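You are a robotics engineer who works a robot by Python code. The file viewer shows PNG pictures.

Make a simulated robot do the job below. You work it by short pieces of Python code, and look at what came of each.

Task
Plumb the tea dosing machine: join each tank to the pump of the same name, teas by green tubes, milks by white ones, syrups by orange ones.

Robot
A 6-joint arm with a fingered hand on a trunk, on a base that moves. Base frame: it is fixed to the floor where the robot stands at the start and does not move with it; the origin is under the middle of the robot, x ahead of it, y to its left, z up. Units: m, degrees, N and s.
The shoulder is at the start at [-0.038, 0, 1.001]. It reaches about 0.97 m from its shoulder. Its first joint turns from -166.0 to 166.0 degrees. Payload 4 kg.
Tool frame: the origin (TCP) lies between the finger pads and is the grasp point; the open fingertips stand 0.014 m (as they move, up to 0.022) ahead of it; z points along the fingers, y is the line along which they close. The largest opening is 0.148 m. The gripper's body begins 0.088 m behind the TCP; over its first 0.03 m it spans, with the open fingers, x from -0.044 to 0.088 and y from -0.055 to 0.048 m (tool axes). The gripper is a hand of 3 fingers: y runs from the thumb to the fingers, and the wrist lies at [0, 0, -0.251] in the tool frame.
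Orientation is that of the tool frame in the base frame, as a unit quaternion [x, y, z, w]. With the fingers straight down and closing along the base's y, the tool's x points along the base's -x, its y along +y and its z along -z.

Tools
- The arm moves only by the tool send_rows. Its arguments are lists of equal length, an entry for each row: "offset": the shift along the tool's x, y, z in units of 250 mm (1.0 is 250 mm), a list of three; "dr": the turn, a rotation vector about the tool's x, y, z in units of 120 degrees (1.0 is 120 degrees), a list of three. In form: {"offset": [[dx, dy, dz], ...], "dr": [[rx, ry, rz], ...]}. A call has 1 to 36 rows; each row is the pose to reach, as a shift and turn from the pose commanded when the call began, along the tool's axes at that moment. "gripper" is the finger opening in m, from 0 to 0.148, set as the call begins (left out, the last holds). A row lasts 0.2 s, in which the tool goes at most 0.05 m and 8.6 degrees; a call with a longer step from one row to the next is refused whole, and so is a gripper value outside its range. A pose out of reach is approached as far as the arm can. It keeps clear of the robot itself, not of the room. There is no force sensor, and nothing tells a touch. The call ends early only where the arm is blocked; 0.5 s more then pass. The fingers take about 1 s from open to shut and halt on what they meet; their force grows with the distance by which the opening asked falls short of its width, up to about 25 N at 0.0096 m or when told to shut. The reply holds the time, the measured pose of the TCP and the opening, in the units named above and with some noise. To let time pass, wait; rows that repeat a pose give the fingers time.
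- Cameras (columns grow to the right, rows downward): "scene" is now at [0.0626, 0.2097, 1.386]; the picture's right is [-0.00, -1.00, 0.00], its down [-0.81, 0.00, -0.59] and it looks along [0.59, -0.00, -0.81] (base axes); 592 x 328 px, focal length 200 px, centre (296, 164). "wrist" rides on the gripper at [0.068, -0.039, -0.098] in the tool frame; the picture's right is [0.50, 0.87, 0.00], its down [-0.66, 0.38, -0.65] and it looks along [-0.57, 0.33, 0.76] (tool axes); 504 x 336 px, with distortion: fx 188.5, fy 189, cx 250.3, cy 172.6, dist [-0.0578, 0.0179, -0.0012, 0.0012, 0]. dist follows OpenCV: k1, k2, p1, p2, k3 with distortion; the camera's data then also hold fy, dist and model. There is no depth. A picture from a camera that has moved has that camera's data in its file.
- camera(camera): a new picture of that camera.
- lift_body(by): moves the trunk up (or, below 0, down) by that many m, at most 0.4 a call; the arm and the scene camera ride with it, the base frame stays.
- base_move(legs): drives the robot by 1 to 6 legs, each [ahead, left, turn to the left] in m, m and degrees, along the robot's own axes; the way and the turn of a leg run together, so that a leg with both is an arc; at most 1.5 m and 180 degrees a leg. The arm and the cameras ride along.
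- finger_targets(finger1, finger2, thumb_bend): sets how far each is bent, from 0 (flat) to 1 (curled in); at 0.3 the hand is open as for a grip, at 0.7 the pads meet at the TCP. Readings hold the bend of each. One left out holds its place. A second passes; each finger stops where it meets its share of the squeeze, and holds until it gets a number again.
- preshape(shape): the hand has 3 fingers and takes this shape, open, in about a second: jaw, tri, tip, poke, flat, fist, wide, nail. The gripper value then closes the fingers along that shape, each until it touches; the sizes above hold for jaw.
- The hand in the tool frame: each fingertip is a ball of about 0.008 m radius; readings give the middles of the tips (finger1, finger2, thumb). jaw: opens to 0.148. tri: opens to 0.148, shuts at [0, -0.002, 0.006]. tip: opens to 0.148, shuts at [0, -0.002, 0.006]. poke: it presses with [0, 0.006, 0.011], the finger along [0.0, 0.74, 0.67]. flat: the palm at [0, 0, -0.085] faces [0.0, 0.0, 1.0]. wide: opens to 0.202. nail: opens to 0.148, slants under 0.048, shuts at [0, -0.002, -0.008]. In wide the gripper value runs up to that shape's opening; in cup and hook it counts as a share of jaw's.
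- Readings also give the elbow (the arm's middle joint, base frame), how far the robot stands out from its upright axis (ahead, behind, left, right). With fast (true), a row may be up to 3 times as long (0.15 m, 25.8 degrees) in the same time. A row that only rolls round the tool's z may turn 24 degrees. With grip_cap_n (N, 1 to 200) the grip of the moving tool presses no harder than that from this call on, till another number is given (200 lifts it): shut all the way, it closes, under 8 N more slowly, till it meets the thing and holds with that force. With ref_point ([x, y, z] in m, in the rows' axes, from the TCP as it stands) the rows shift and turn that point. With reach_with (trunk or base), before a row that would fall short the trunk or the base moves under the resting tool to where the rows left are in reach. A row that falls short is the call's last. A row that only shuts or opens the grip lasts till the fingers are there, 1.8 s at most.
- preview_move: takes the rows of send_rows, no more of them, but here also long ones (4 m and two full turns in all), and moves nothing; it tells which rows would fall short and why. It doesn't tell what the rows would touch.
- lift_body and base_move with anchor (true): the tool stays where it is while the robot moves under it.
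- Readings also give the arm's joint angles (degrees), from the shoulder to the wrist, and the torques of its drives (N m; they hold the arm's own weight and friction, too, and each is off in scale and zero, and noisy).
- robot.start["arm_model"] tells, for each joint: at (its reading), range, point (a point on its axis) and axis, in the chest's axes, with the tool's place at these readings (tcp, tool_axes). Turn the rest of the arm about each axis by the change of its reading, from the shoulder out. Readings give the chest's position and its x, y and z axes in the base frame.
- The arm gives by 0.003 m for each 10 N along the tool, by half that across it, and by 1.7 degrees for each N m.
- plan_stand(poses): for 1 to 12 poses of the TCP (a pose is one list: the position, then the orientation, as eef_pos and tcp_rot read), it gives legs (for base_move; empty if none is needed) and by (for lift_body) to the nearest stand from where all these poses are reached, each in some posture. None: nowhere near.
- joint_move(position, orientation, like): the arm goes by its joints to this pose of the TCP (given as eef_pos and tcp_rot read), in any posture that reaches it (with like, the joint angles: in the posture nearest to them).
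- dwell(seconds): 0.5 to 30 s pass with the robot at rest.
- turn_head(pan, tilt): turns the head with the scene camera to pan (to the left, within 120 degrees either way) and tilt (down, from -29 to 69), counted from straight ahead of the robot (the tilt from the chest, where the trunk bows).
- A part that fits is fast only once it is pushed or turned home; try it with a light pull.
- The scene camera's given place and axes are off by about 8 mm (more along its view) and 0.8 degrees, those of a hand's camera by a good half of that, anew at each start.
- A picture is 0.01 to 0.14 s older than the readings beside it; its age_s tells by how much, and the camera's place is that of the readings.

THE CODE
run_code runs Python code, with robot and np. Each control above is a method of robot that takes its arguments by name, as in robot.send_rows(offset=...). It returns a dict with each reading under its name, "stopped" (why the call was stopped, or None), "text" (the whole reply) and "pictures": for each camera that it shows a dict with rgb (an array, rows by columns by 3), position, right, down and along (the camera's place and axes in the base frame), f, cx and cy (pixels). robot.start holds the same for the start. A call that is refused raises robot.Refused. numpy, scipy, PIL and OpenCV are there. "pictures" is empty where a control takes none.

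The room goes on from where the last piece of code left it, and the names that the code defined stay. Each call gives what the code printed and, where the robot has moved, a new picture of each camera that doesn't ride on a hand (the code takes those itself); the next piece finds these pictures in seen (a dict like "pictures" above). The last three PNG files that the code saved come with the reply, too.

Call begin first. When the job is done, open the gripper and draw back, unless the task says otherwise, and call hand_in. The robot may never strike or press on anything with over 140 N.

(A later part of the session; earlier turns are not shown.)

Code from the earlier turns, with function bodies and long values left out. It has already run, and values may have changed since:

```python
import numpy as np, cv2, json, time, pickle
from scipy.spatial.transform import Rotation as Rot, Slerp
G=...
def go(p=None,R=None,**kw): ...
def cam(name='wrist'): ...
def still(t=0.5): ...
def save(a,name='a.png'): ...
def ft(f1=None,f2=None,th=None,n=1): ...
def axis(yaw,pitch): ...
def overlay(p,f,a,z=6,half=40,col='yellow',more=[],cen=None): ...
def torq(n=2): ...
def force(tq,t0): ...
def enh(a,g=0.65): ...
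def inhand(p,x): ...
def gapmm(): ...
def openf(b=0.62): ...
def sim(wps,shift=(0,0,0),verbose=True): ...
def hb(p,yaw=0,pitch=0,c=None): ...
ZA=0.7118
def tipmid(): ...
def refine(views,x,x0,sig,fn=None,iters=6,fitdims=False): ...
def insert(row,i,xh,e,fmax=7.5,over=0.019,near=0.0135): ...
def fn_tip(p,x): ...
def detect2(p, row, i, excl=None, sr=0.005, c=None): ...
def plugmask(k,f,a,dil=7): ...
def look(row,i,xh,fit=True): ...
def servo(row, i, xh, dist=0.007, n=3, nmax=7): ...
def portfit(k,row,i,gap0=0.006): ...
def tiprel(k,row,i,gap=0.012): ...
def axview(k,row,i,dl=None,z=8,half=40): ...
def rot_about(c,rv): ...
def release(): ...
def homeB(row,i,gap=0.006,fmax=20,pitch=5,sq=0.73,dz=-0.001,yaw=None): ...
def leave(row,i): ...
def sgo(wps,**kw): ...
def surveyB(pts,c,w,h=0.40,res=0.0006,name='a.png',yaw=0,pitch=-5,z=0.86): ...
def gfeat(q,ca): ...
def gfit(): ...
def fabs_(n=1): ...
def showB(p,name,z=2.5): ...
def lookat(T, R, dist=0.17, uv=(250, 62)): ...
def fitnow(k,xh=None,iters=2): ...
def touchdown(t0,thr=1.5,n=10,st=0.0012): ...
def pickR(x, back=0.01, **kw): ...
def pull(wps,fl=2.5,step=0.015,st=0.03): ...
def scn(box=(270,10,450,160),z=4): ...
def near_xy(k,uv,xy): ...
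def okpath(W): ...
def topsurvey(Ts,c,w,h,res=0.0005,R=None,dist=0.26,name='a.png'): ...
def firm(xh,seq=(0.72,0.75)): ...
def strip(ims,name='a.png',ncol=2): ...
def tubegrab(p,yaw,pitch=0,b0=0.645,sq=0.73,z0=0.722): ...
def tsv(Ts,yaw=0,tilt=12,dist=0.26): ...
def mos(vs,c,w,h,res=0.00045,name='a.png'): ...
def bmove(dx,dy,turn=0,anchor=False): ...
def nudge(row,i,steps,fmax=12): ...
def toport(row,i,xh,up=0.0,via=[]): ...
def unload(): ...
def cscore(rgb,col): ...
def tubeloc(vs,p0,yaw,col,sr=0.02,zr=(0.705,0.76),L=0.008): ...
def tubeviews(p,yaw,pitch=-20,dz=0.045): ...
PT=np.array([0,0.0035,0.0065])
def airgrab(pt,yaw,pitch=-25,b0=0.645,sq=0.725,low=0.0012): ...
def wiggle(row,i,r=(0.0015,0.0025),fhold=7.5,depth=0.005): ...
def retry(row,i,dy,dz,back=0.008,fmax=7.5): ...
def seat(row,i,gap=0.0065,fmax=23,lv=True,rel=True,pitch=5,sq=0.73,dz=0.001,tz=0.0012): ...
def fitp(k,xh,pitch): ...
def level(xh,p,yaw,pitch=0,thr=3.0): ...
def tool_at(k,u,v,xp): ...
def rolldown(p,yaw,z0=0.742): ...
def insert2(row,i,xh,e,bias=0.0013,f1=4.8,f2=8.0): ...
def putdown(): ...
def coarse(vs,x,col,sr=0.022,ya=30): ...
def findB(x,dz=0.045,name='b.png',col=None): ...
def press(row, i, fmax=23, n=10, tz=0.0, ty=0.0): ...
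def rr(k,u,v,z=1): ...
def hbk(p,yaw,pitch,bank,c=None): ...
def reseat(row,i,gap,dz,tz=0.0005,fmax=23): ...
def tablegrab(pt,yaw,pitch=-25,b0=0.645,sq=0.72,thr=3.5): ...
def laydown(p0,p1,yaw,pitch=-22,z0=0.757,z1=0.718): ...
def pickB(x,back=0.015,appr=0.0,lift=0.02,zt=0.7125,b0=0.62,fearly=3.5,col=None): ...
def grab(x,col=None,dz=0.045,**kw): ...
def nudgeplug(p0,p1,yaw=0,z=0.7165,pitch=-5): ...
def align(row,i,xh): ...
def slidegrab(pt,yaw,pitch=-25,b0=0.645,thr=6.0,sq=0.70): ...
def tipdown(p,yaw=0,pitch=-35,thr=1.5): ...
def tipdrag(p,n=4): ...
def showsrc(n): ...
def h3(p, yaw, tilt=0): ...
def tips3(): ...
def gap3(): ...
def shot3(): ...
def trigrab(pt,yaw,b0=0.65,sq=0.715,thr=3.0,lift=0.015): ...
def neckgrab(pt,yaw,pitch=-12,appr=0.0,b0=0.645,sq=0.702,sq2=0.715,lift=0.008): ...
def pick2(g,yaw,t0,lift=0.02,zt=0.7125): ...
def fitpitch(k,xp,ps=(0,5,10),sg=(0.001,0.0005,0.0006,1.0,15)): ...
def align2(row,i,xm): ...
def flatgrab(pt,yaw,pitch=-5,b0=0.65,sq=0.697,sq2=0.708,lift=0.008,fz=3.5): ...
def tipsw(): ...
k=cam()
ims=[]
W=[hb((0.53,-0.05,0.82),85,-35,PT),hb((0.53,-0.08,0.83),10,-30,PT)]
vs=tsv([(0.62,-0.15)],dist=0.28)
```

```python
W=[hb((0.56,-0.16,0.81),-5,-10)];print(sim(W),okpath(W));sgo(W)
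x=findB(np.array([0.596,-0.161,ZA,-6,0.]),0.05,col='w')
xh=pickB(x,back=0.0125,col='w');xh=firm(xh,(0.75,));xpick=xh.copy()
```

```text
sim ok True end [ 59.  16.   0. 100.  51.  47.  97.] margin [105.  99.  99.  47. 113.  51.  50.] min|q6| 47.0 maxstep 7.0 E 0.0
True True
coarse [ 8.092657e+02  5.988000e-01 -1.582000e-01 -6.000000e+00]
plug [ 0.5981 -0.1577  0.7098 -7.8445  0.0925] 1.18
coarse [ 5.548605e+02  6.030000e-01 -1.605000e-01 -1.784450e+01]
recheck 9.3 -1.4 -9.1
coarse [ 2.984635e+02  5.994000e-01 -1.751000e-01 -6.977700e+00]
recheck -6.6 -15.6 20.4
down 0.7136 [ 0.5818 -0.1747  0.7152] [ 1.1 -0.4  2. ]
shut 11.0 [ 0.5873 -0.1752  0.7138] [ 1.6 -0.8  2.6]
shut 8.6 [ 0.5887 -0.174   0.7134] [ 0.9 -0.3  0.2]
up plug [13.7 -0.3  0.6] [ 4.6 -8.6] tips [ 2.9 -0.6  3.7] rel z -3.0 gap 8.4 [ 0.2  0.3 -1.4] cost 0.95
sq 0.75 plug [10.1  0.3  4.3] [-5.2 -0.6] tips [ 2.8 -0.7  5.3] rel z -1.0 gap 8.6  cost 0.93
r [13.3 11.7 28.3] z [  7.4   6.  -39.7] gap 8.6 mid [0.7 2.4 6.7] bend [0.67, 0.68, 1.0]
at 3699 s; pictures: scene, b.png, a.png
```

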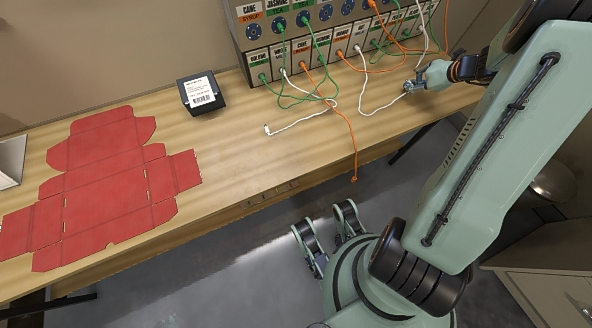

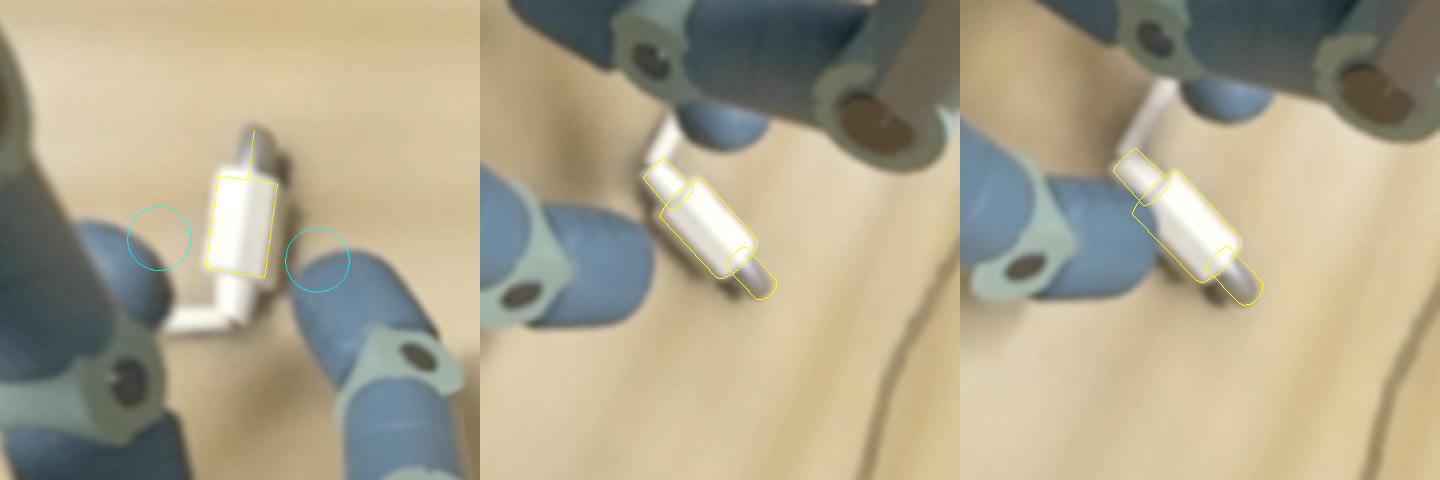

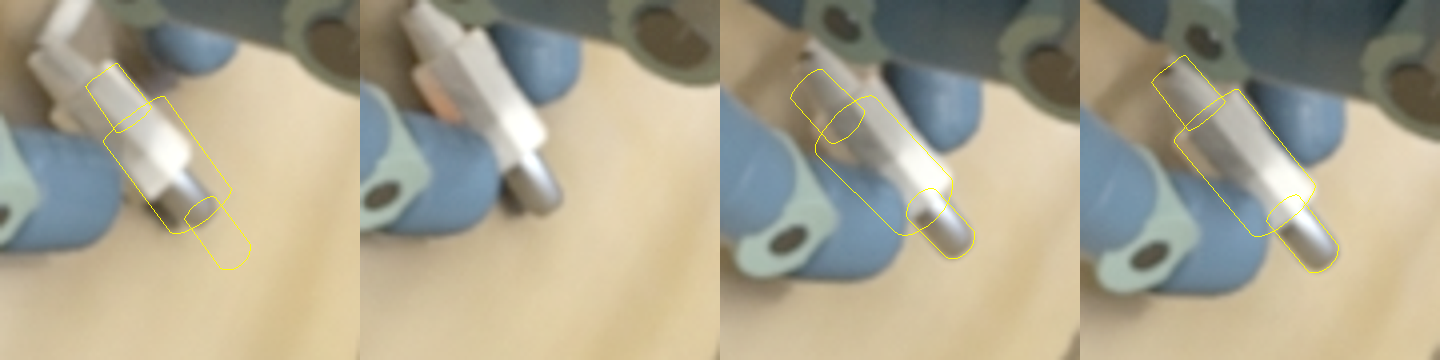

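```python
print(Rot.from_matrix(G.cR).as_euler('zyx',degrees=True),tipmid())
sgo([hb((0.590,-0.168,0.727),0,0)],step=0.006)
putdown()
go(G.cp+[0,0,0.02],step=0.01)
x=findB(np.array([0.600,-0.168,ZA,-5,0.]),0.05,col='w')
```

```text
[  85.58940859   39.9163474  -177.16657093] [ 0.58900841 -0.17537147  0.73629212]
coarse [ 7.725961e+02  6.035000e-01 -1.680000e-01  1.000000e+01]
plug [ 0.6016 -0.1672  0.7101 11.8088 -0.0783] 1.16
at 3716 s; pictures: scene, b.png
```

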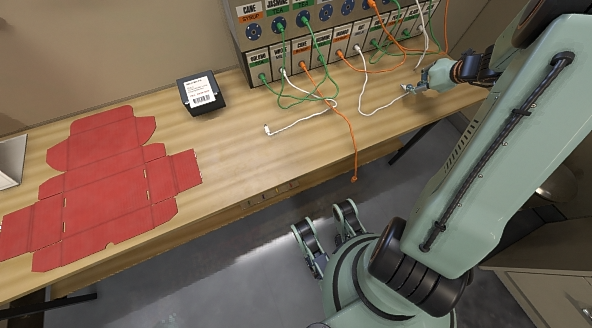

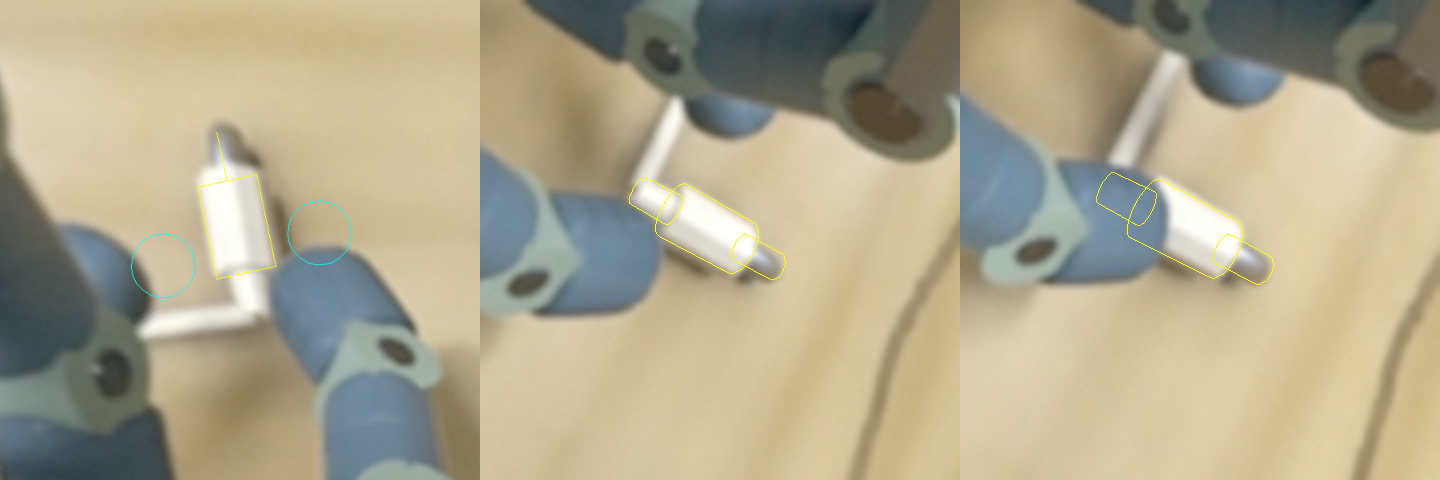

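```python
g=x[:3]-0.0135*axis(x[3],0);g[2]=0.7205
ft(0.62,0.62);sgo([hb(g+[0,0,0.022],x[3])],step=0.02);still();t0=torq(2)
go(*hb(g,x[3]),step=0.006);print(force(torq(2),t0).round(1))
k=cam();x2=refine([k],x,x,[.003,.003,.0003,5,0.3],iters=3);print(x.round(4),x2.round(4))
save(np.hstack([enh(overlay(k,v[:3],axis(*v[3:]),6,45)) for v in (x,x2)]))
```

```text
[ 0.6 -0.  -0.5]
[ 0.6016 -0.1672  0.7101 11.8088 -0.0783] [ 0.6001 -0.1686  0.7107  9.2358 -0.5236]
at 3720 s; pictures: scene, a.png
```

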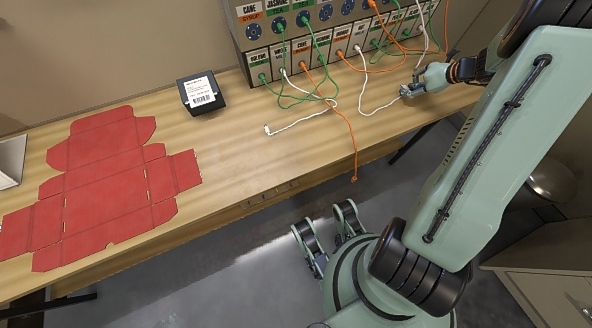

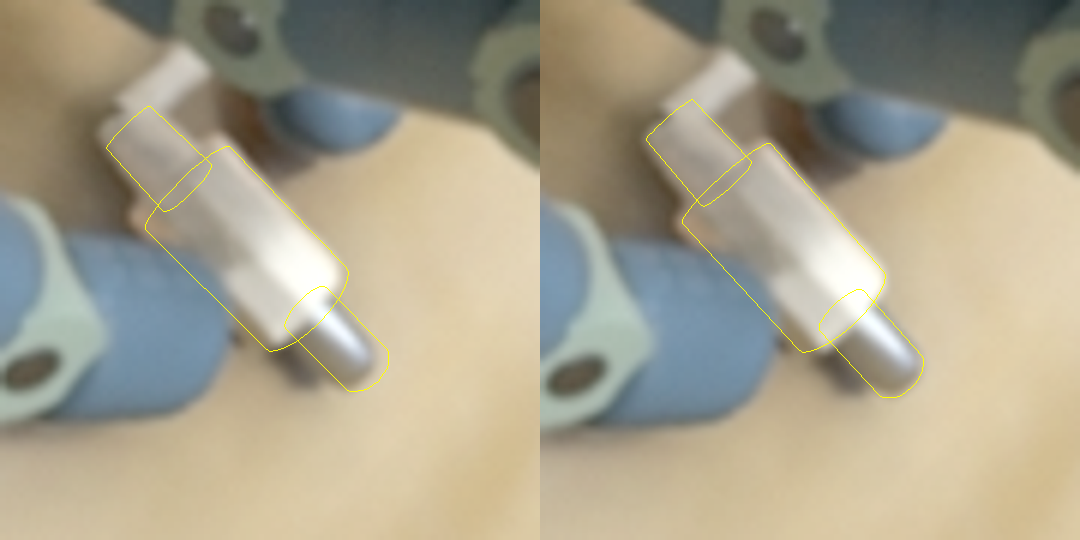

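```python
g=x2[:3]-0.0135*axis(x2[3],0);g[2]=0.7205;sgo([hb(g,10.0)],step=0.004)
xh=pick2(g,10.0,t0);xh=firm(xh,(0.75,));xpick=xh.copy()
```

```text
down 0.7136 [ 0.5845 -0.1702  0.7146] [ 1.  -0.6  4.3]
shut 11.1 [ 0.5878 -0.17    0.7153] [ 0.9 -1.1  4.4]
shut 8.9 [ 0.5899 -0.1692  0.7135] [ 0.9 -0.4 -0.3]
up plug [16.2  1.7  3.3] [-0.2 -6.4] tips [ 2.3 -0.4  4.6] rel z -1.2 gap 8.9 [ 0.  -0.2  0.2] cost 1.07
sq 0.75 plug [17.1  1.7  5.2] [ 0.1 -6. ] tips [ 2.4 -0.3  5. ] rel z 0.1 gap 8.7  cost 1.10
r [13.  12.4 27.8] z [  7.3   6.1 -38.1] gap 8.7 mid [0.3 3.  6.7] bend [0.67, 0.68, 1.0]
at 3734 s; pictures: scene, a.png
```

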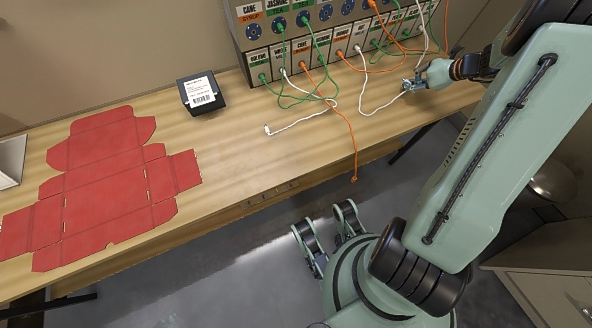

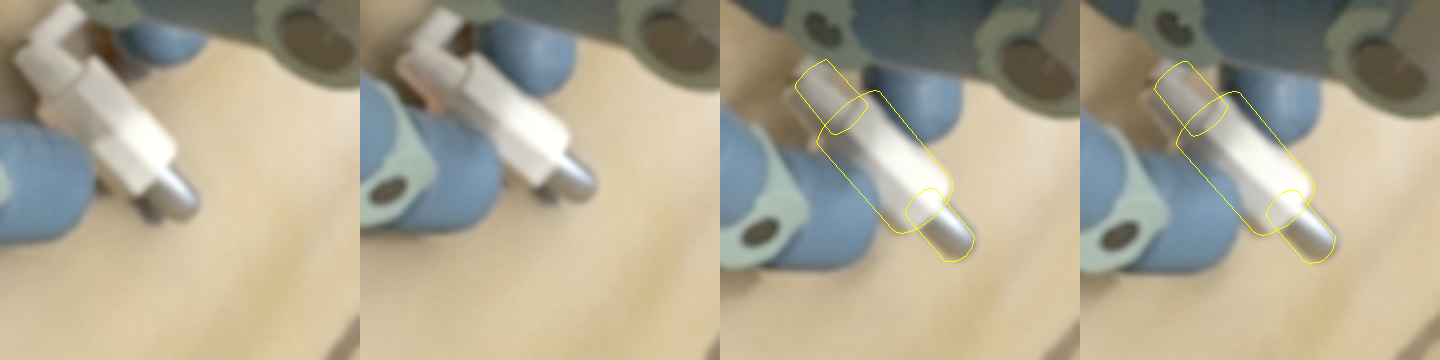

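```python
W=[hb((0.60,-0.14,0.775),5,0)];print(sim(W),okpath(W));sgo(W,step=0.012)
bmove(0,0.12)
W=[hb((0.66,0.02,0.85),0,0),hb((0.745,0.06,0.912),0,0)];print(sim(W),okpath(W));sgo(W,step=0.012);still()
k=cam();xp=np.array([0.0165,0.0006,0.0032,2.0,-1]);xa=fitpitch(k,xp);xb,_=fitnow(k,xp);print(xb,G.fit['cost'],gapmm())
save(np.hstack([enh(overlay(k,*inhand(k,x_),7,40)) for x_ in (xa,xb)]));showB(k,'b.png',2)
```

```text
sim ok True end [ 57.  22.   0. 103.  70.  49.  72.] margin [104.  88.  99.  44.  94.  62. 100.] min|q6| 49.0 maxstep 3.0 E 0.0
True True
None [0.0519, 0.3888, 16.1] chest [0.111 0.363 0.882] pinch [ 0.597 -0.019  0.775] [57.2, 21.6, 0.0, 103.0, 69.9, 48.5, 71.7]
sim ok True end [ 40.  15.   0.  83.  46.  45. 118.] margin [107.  96.  99.  44.  94.  66.  54.] min|q6| 44.0 maxstep 4.0 E 0.0
True True
pitchfit [17.4  0.6  3.1] [3.6 0.7] [1.18, 1.19, 1.18] [np.float64(0.7), np.float64(0.8), np.float64(0.8)]
[ 1.71408338e-02  2.34099123e-04  3.73658745e-03  4.29685221e+00
 -3.06930995e-01] 1.1767901207468254 8.734186867572582
at 3743 s; pictures: scene, a.png, b.png
```

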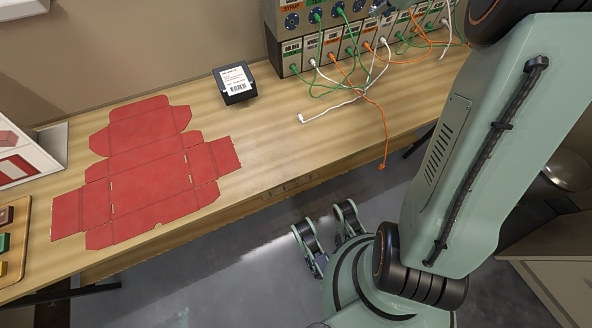

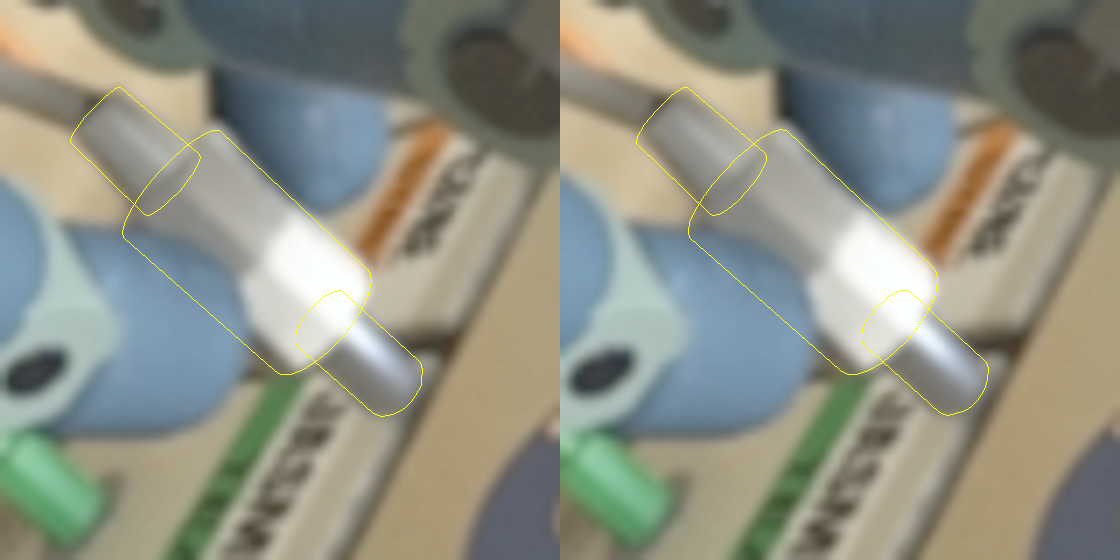

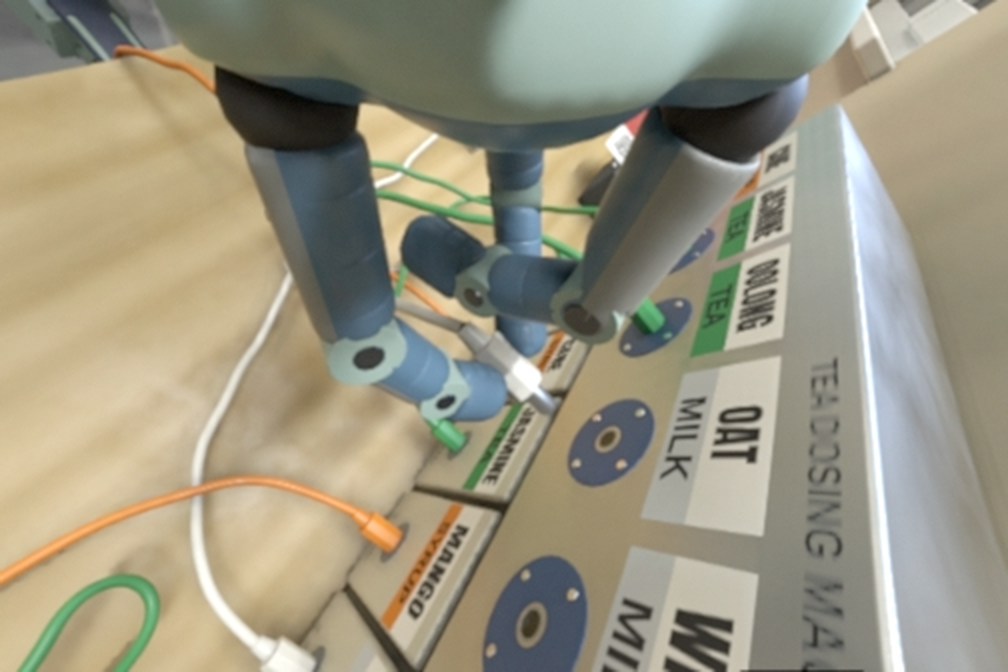

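```python
xc=fitpitch(k,np.array([0.0172,0.0005,0.0032,2.8,1]),ps=(1,),sg=(0.001,0.0004,0.0004,0.3,15))
xh,e=align2('P',4,xc)
```

```text
pitchfit [17.3  0.6  3.2] [3.1 1.6] [1.19] [np.float64(1.6)]
 hand [17.3  0.6  3.2] [3.1 1.6] port ([0.9, 0.1], 0.87, 1.0) tip-port [-20.1  -2.5  -2. ] axis [0.8 0. ] gap 8.7
 hand [17.3  0.6  3.2] [3.1 1.6] port ([0.5, 0.3], 0.89, 0.9) tip-port [-10.   -1.4  -1.4] axis [0.8 0.1] gap 8.7
 hand [17.3  0.6  3.2] [3.1 1.6] port ([-0.1, 1.1], 0.88, 0.88) tip-port [-7.6  0.4 -1.2] axis [0.8 0.1] gap 8.7
 hand [17.3  0.6  3.2] [3.1 1.6] port ([1.4, -0.6], 0.88, 0.87) tip-port [-8.  -1.1  0.4] axis [0.9 0.1] gap 8.7
at 3749 s; pictures: scene, c.png
```

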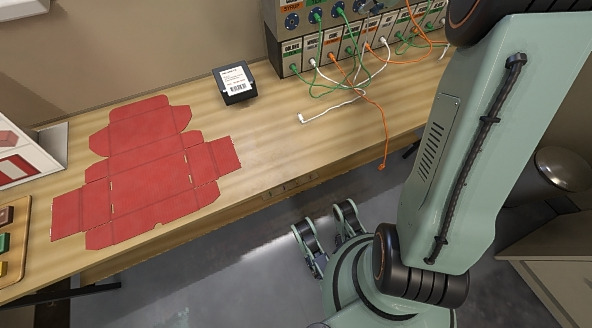

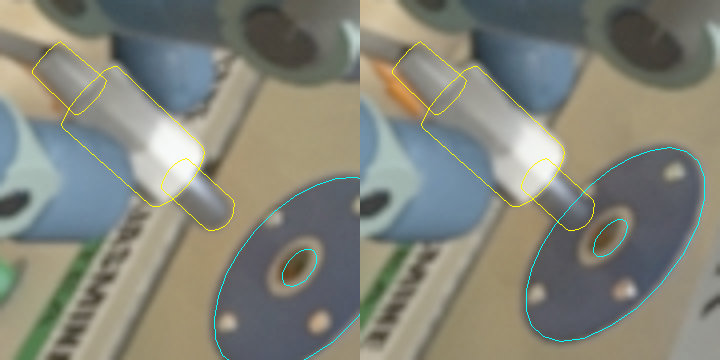

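```python
go(G.cp+[0,0,-0.0009])
d=insert2('P',4,xh,e,bias=0.0009,f2=7.0)
```

```text
-4.0:[-0.2, -0.0, -0.1] -2.5:[-0.1, 0.1, 0.4] -1.0:[0.1, 0.2, -0.4] 0.5:[-0.2, -0.1, 0.1] 2.0:[-0.2, 0.0, -0.5] 3.5:[-0.3, 0.7, -0.6] 5.0:[-0.9, 0.7, -1.4] 6.5:[-2.7, 0.7, -0.7] 8.0:[-3.9, 0.7, -1.0] 9.5:[-3.7, 0.9, -0.9] 11.0:[-5.2, 0.6, -1.0]
stage1 tips [-20.4  -0.5   0.1] front est -4.4 gap 10.2 
12.5:[-5.3, 0.7, -1.3] 14.0:[-7.7, 0.8, -0.6]
stage2 tips [-19.7  -1.1  -0.2] gap 7.8
at 3758 s; pictures: scene, a.png
```

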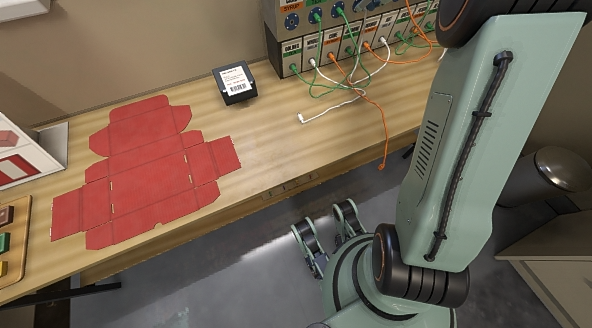

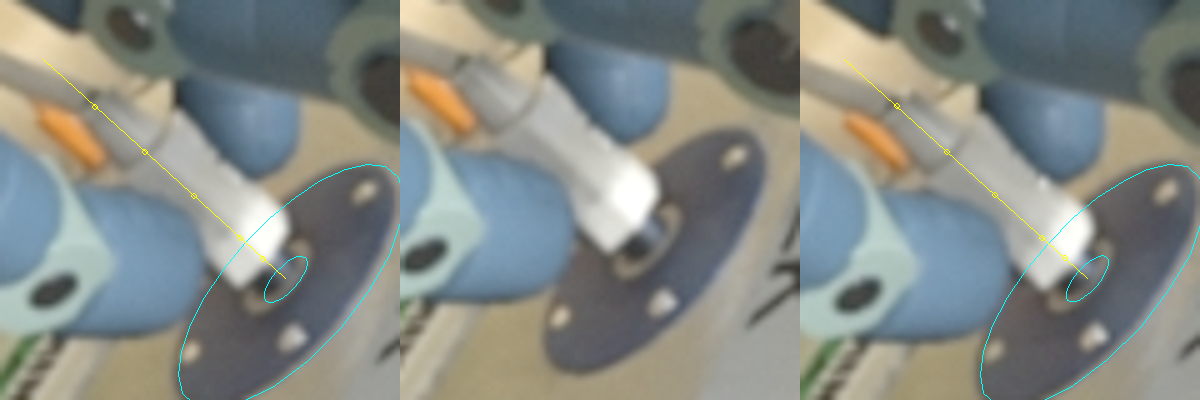

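```python
seat('P',4,0.0048,dz=-0.0012,tz=0.0005)
```

```text
closed [-37.1  -0.2  -0.8] gap 1.2 [-3.6  0.1 -1.3]
-6@-36.9 -8@-36.5 -10@-37.1 -12@-34.9 -13@-35.6 -14@-34.0 -17@-35.1 -15@-31.1 -13@-31.1 -16@-30.4 -18@-31.0 -20@-30.6 -21@-28.7 -22@-28.1 -21@-28.0 | last [-21.1  -1.   -5.1] [-28.    0.2   0.4] gap 3.6
at 3782 s; pictures: scene, a.png, b.png
```

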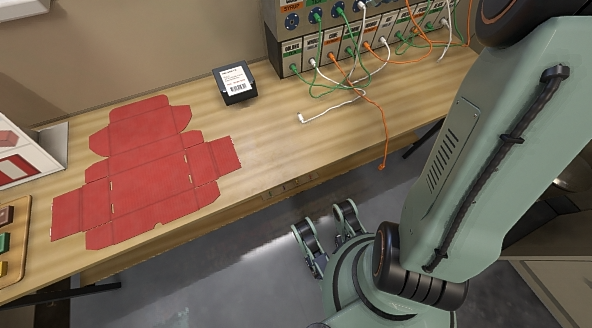

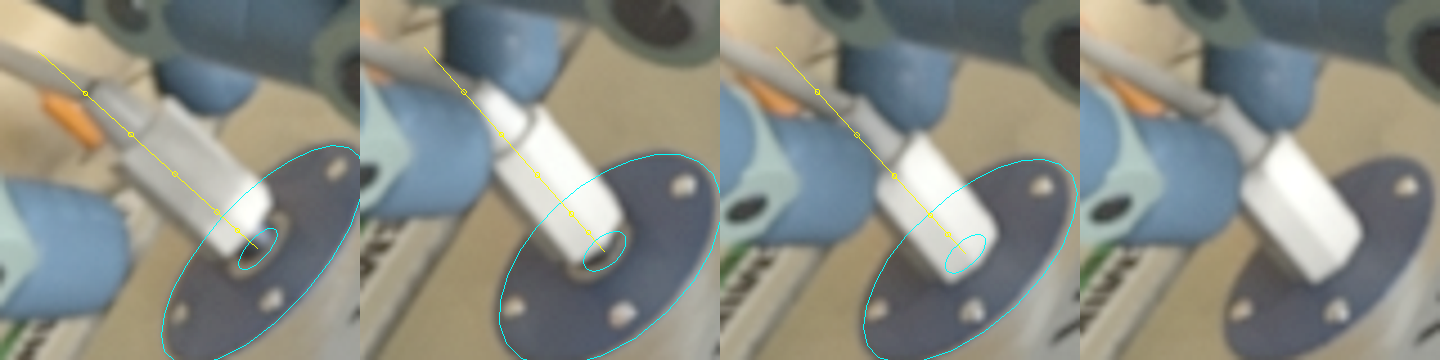

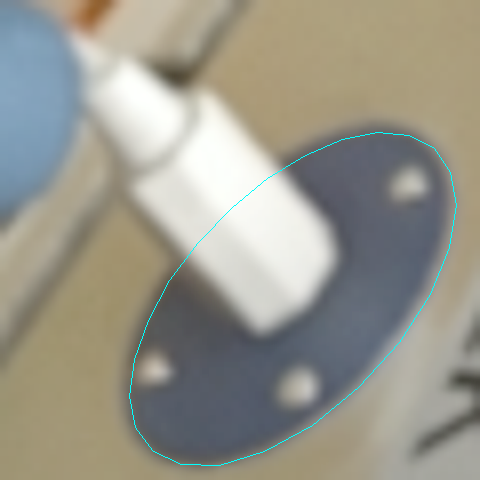

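```python
W=[hb((0.62,0.06,0.97),0,0)];print(sim(W),okpath(W));sgo(W);still()
save(scn((270,0,450,180),5.5),'c.png')
bmove(0,0.24)
vs=tsv([(0.62,0.34)],dist=0.29)+tsv([(0.60,0.15)],dist=0.31)
showB(vs[-1],'b.png')
mos(vs,(0.62,0.24,ZA),0.46,0.40);
```

```text
sim ok True end [ 53.   1.   0.  97.  51.  55. 108.] margin [111.  85.  99.  50. 113.  60.  56.] min|q6| 45.0 maxstep 2.0 E 0.0
True True
None [-0.012, 0.6244, 16.3] chest [0.106 0.602 0.882] pinch [0.615 0.298 0.97 ] [52.8, 0.5, 0.0, 97.4, 51.3, 54.8, 107.8]
at 3792 s; pictures: scene, c.png, b.png, a.png
```

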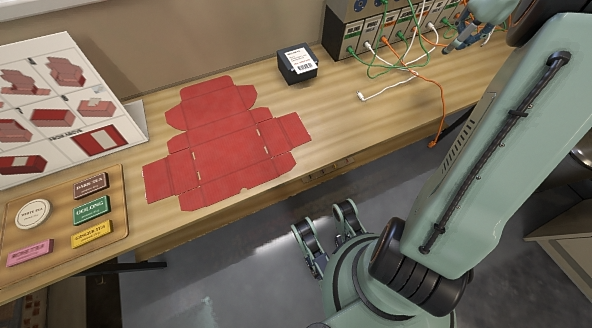

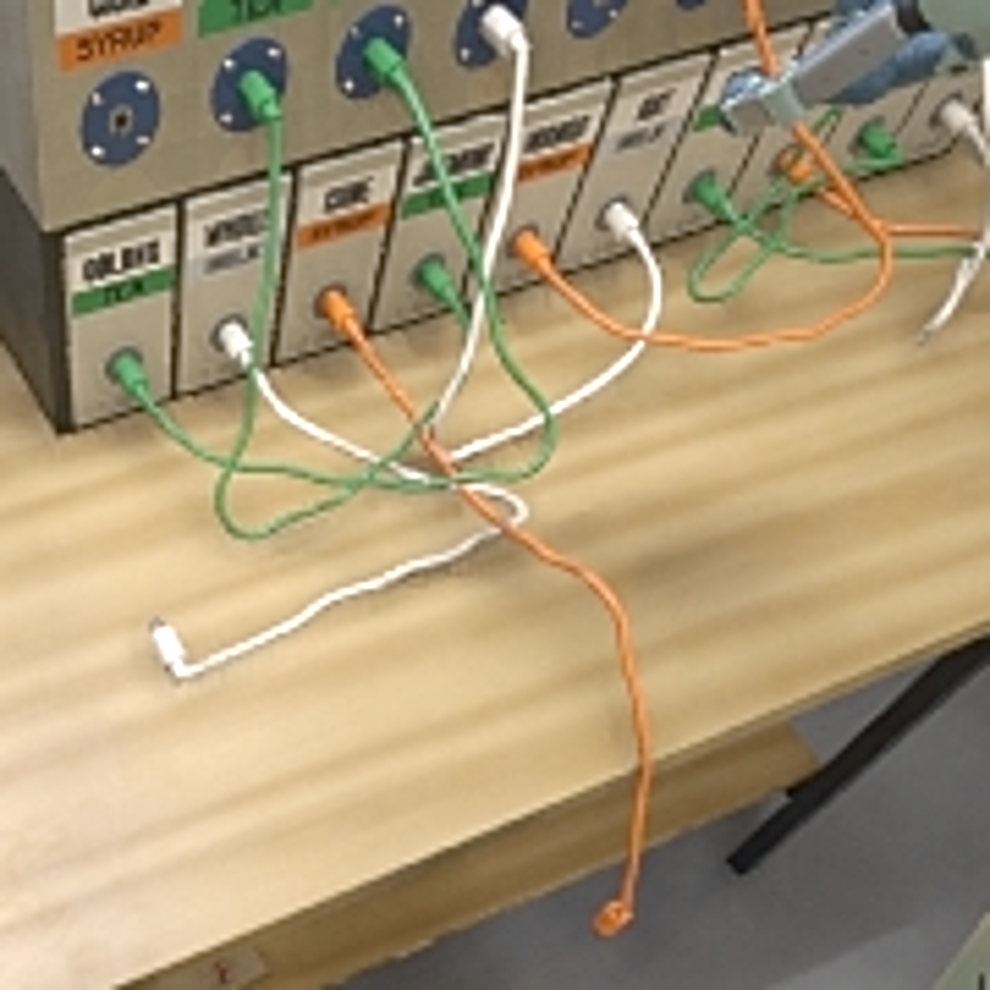

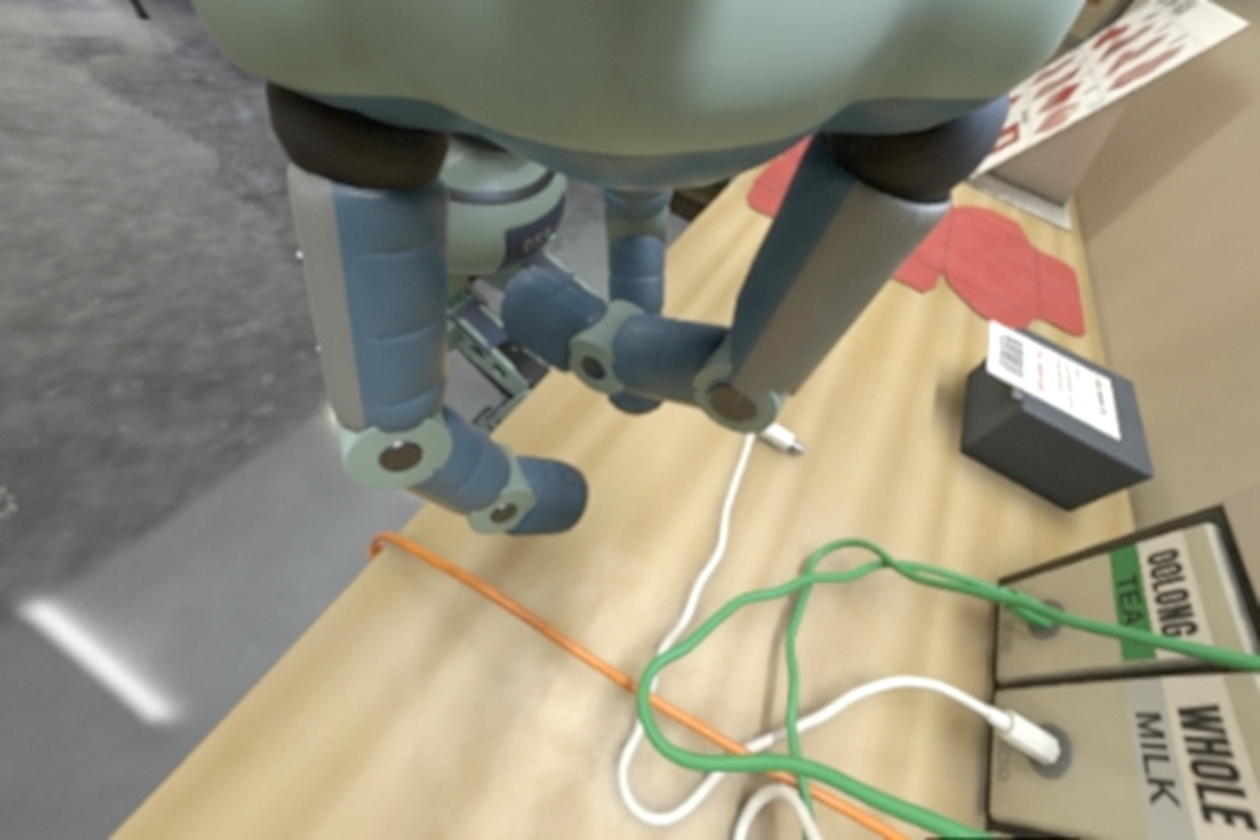

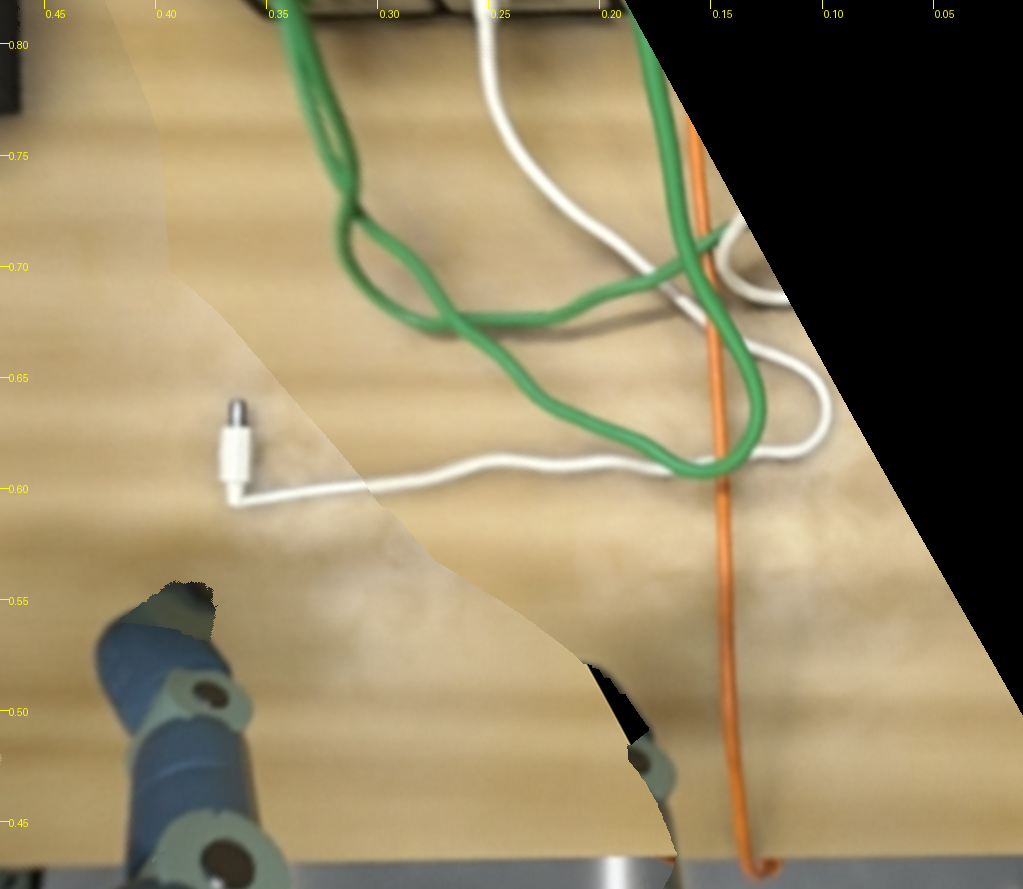

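```python
W=[hb((0.52,0.22,0.90),0,-25),hb((0.57,0.36,0.82),0,-10)];print(sim(W),okpath(W));sgo(W)
bmove(0,0.07)
x=findB(np.array([0.627,0.364,ZA,0,0.]),0.05,col='w')
def pre(x,back=0.0135):
    g=x[:3]-back*axis(x[3],0);g[2]=0.7205
    ft(0.62,0.62);sgo([hb(g+[0,0,0.022],x[3])],step=0.02);still();G.t0=torq(2)
    go(*hb(g,x[3]),step=0.006);print(force(torq(2),G.t0).round(1))
    k=cam();x2=refine([k],x,x,[.003,.003,.0003,5,0.3],iters=3);print(x.round(4),x2.round(4))
    save(np.hstack([enh(overlay(k,v[:3],axis(*v[3:]),6,45)) for v in (x,x2)]));return x2
x2=pre(x)
```

```text
sim ok True end [ 44.  -0.   0. 119.  51.  38. 102.] margin [106.  84.  99.  28. 113.  42.  53.] min|q6| 38.0 maxstep 6.0 E 0.0
True True
None [-0.031, 0.6919, 16.2] chest [0.106 0.674 0.882] pinch [0.571 0.433 0.82 ] [43.6, 0.0, 0.0, 118.7, 50.5, 38.0, 102.9]
coarse [7.935761e+02 6.305000e-01 3.640000e-01 0.000000e+00]
plug [0.6281 0.3655 0.7105 2.9928 0.0112] 1.36
[ 1.4 -0.3 -1.4]
[0.6281 0.3655 0.7105 2.9928 0.0112] [ 0.6281  0.3642  0.7106 -2.391  -0.195 ]
at 3803 s; pictures: scene, b.png, a.png
```

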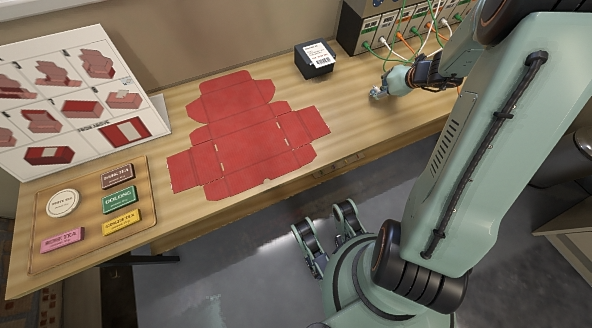

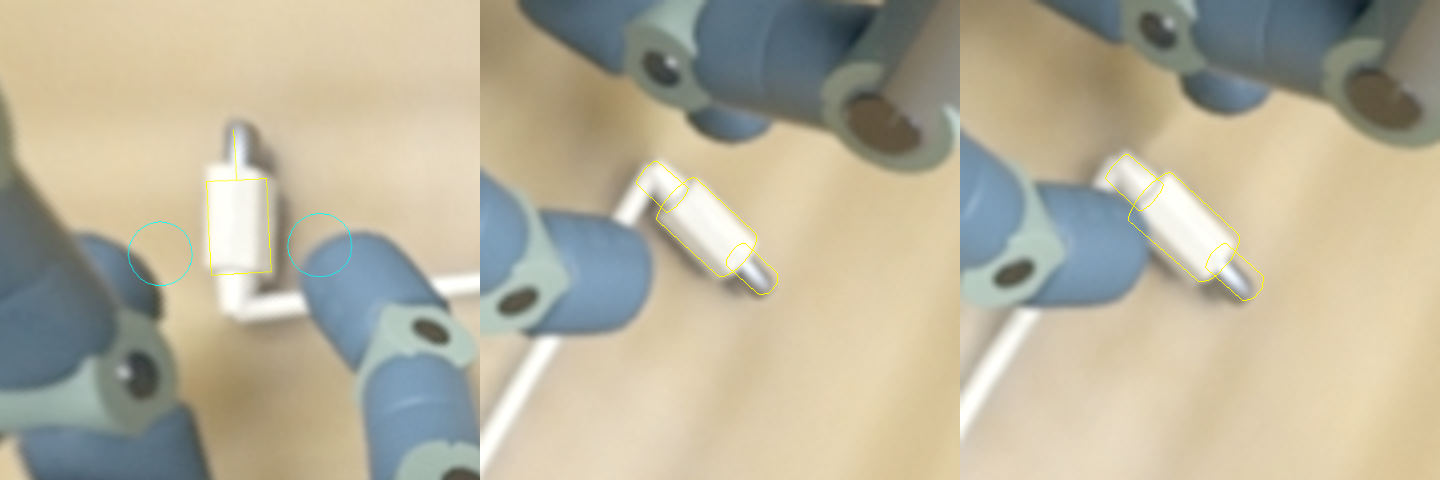

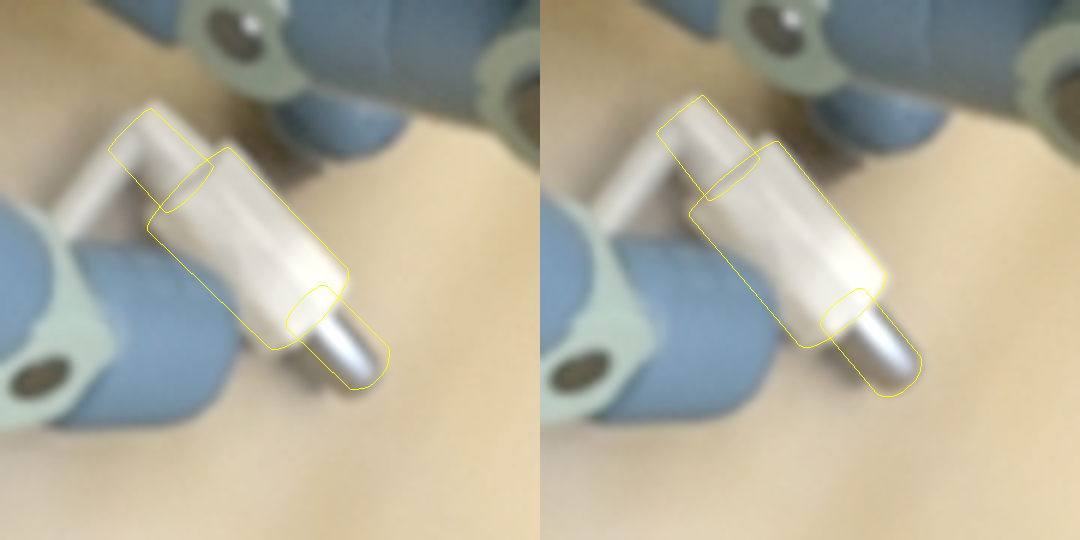

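```python
g=x2[:3]-0.0135*axis(0,0);g[2]=0.7205;sgo([hb(g,0.0)],step=0.004)
xh=pick2(g,0.0,G.t0);xh=firm(xh,(0.75,));xpick=xh.copy()
```

```text
down 0.7136 [0.6143 0.3652 0.7146] [ 1.5 -1.   1.8]
shut 9.8 [0.6169 0.3654 0.715 ] [ 1.  -0.7  3.1]
shut 9.7 [0.6182 0.3627 0.7143] [ 1.1 -0.3 -0.2]
up plug [16.7  1.5  2.7] [-0.   0.6] tips [2.6 0.6 4.7] rel z -2.0 gap 8.6 [ 0.1 -0.1  0.2] cost 1.13
sq 0.75 plug [17.1  1.5  3.4] [1.2 1.4] tips [3.3 0.9 5.6] rel z -2.2 gap 8.8  cost 1.18
r [11.6 13.5 28. ] z [  6.2   7.4 -38.5] gap 8.8 mid [-0.9  1.9  6.8] bend [0.68, 0.67, 1.0]
at 3816 s; pictures: scene, a.png
```

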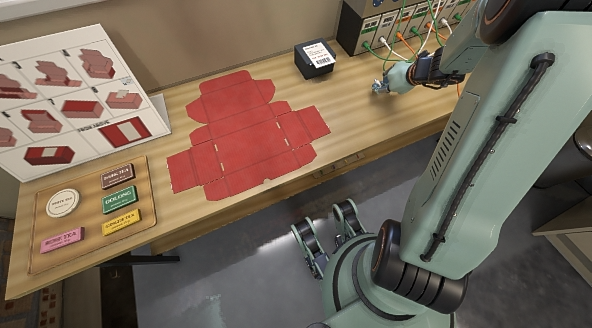

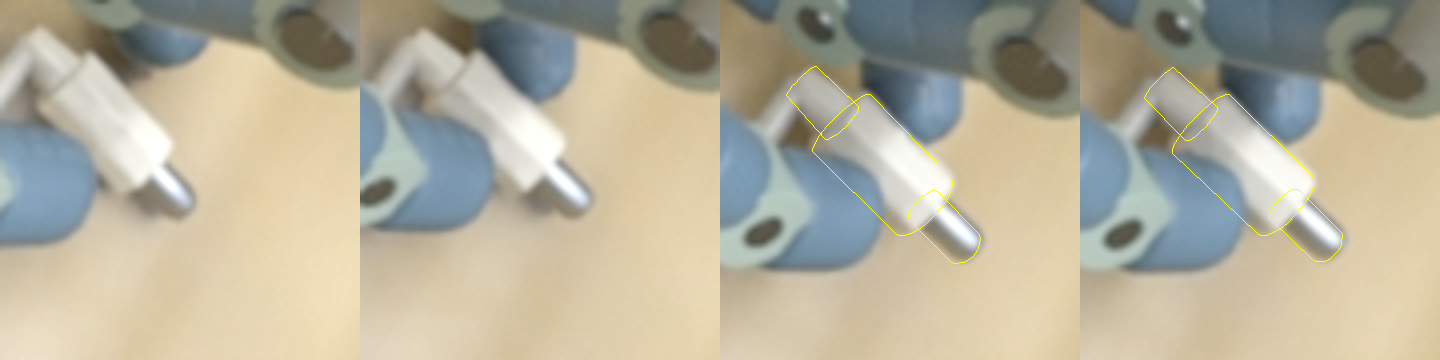

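```python
W=[hb((0.60,0.44,0.755),10,0),hb((0.585,0.45,0.80),10,0)]
print(sim(W),okpath(W));sgo(W,step=0.012);still(0.6)
k=cam();showB(k,'a.png',2)
W=[hb((0.56,0.38,0.89),10,0)]
print(sim(W),okpath(W));sgo(W,step=0.012);still(0.6)
k=cam();showB(k,'b.png',2);save(scn((330,0,490,160),6),'c.png')
```

```text
sim ok True end [ 46.   4.   0. 124.  75.  42.  70.] margin [117.  88.  99.  23.  78.  73. 102.] min|q6| 36.0 maxstep 3.0 E 0.0
True True
sim ok True end [ 58.   2.   0. 111.  61.  57.  82.] margin [106.  86.  99.  23.  89.  58.  90.] min|q6| 42.0 maxstep 3.0 E 0.0
True True
at 3823 s; pictures: scene, a.png, b.png, c.png
```

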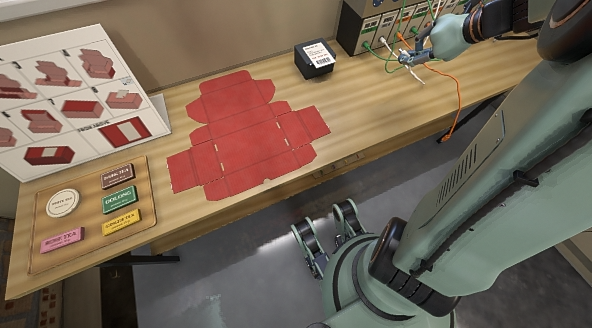

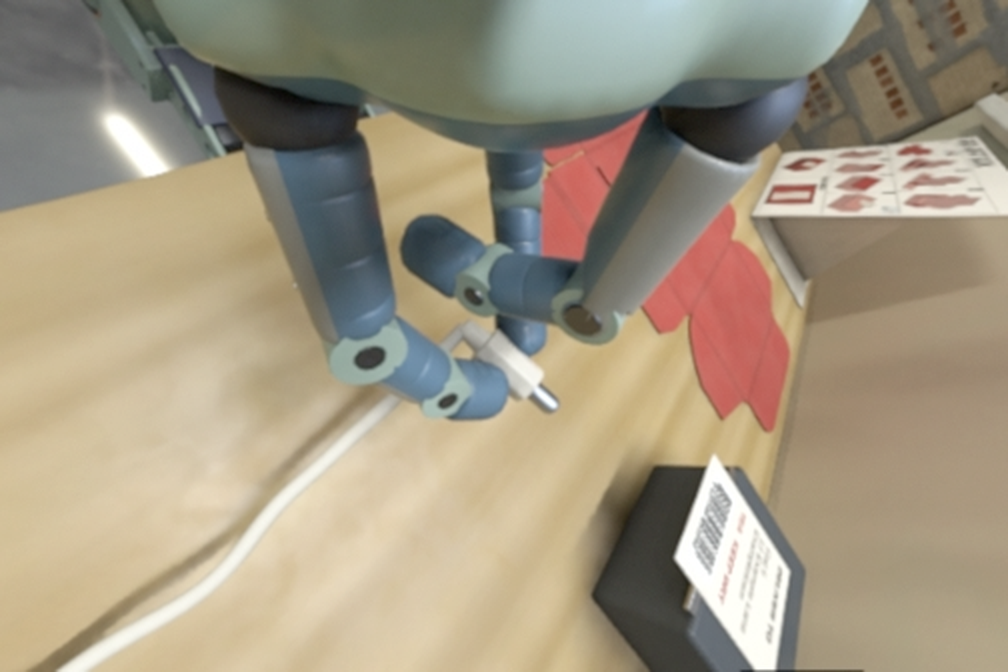

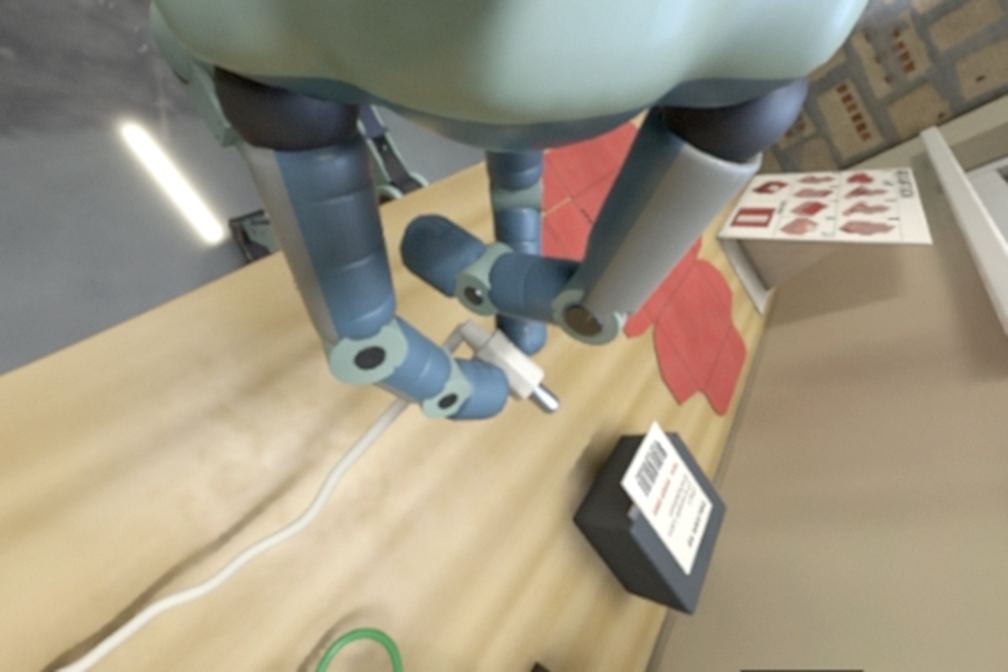

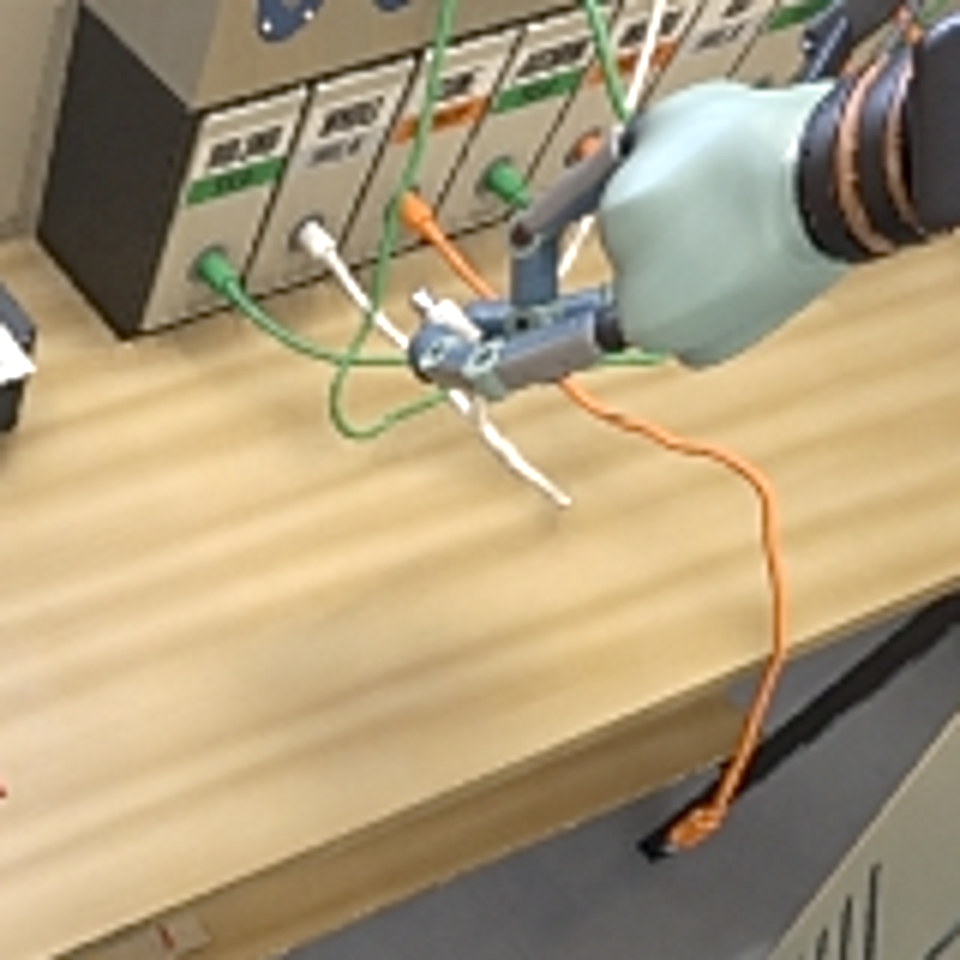

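```python
W=[hb((0.55,0.37,0.955),0,0)]
print(sim(W),okpath(W));sgo(W,step=0.012)
bmove(0,-0.17);k=cam();showB(k,'a.png',2);i1=scn((300,0,460,160),4)
bmove(0,-0.17);k=cam();showB(k,'b.png',2);i2=scn((270,0,430,160),4);save(np.hstack([i1,i2]),'c.png');print(gapmm())
```

```text
sim ok True end [ 60.  -4.   0. 107.  55.  58.  98.] margin [104.  80.  99.  36. 104.  57.  74.] min|q6| 57.0 maxstep 4.0 E 0.0
True True
None [0.0152, 0.527, 16.0] chest [0.108 0.503 0.882] pinch [0.553 0.201 0.955] [60.4, -4.3, 0.0, 107.5, 55.5, 57.9, 97.4]
None [0.0607, 0.3628, 16.3] chest [0.111 0.334 0.881] pinch [0.556 0.031 0.956] [60.4, -4.3, 0.0, 107.5, 55.5, 57.9, 97.4]
8.83626380919642
at 3830 s; pictures: scene, a.png, b.png, c.png
```

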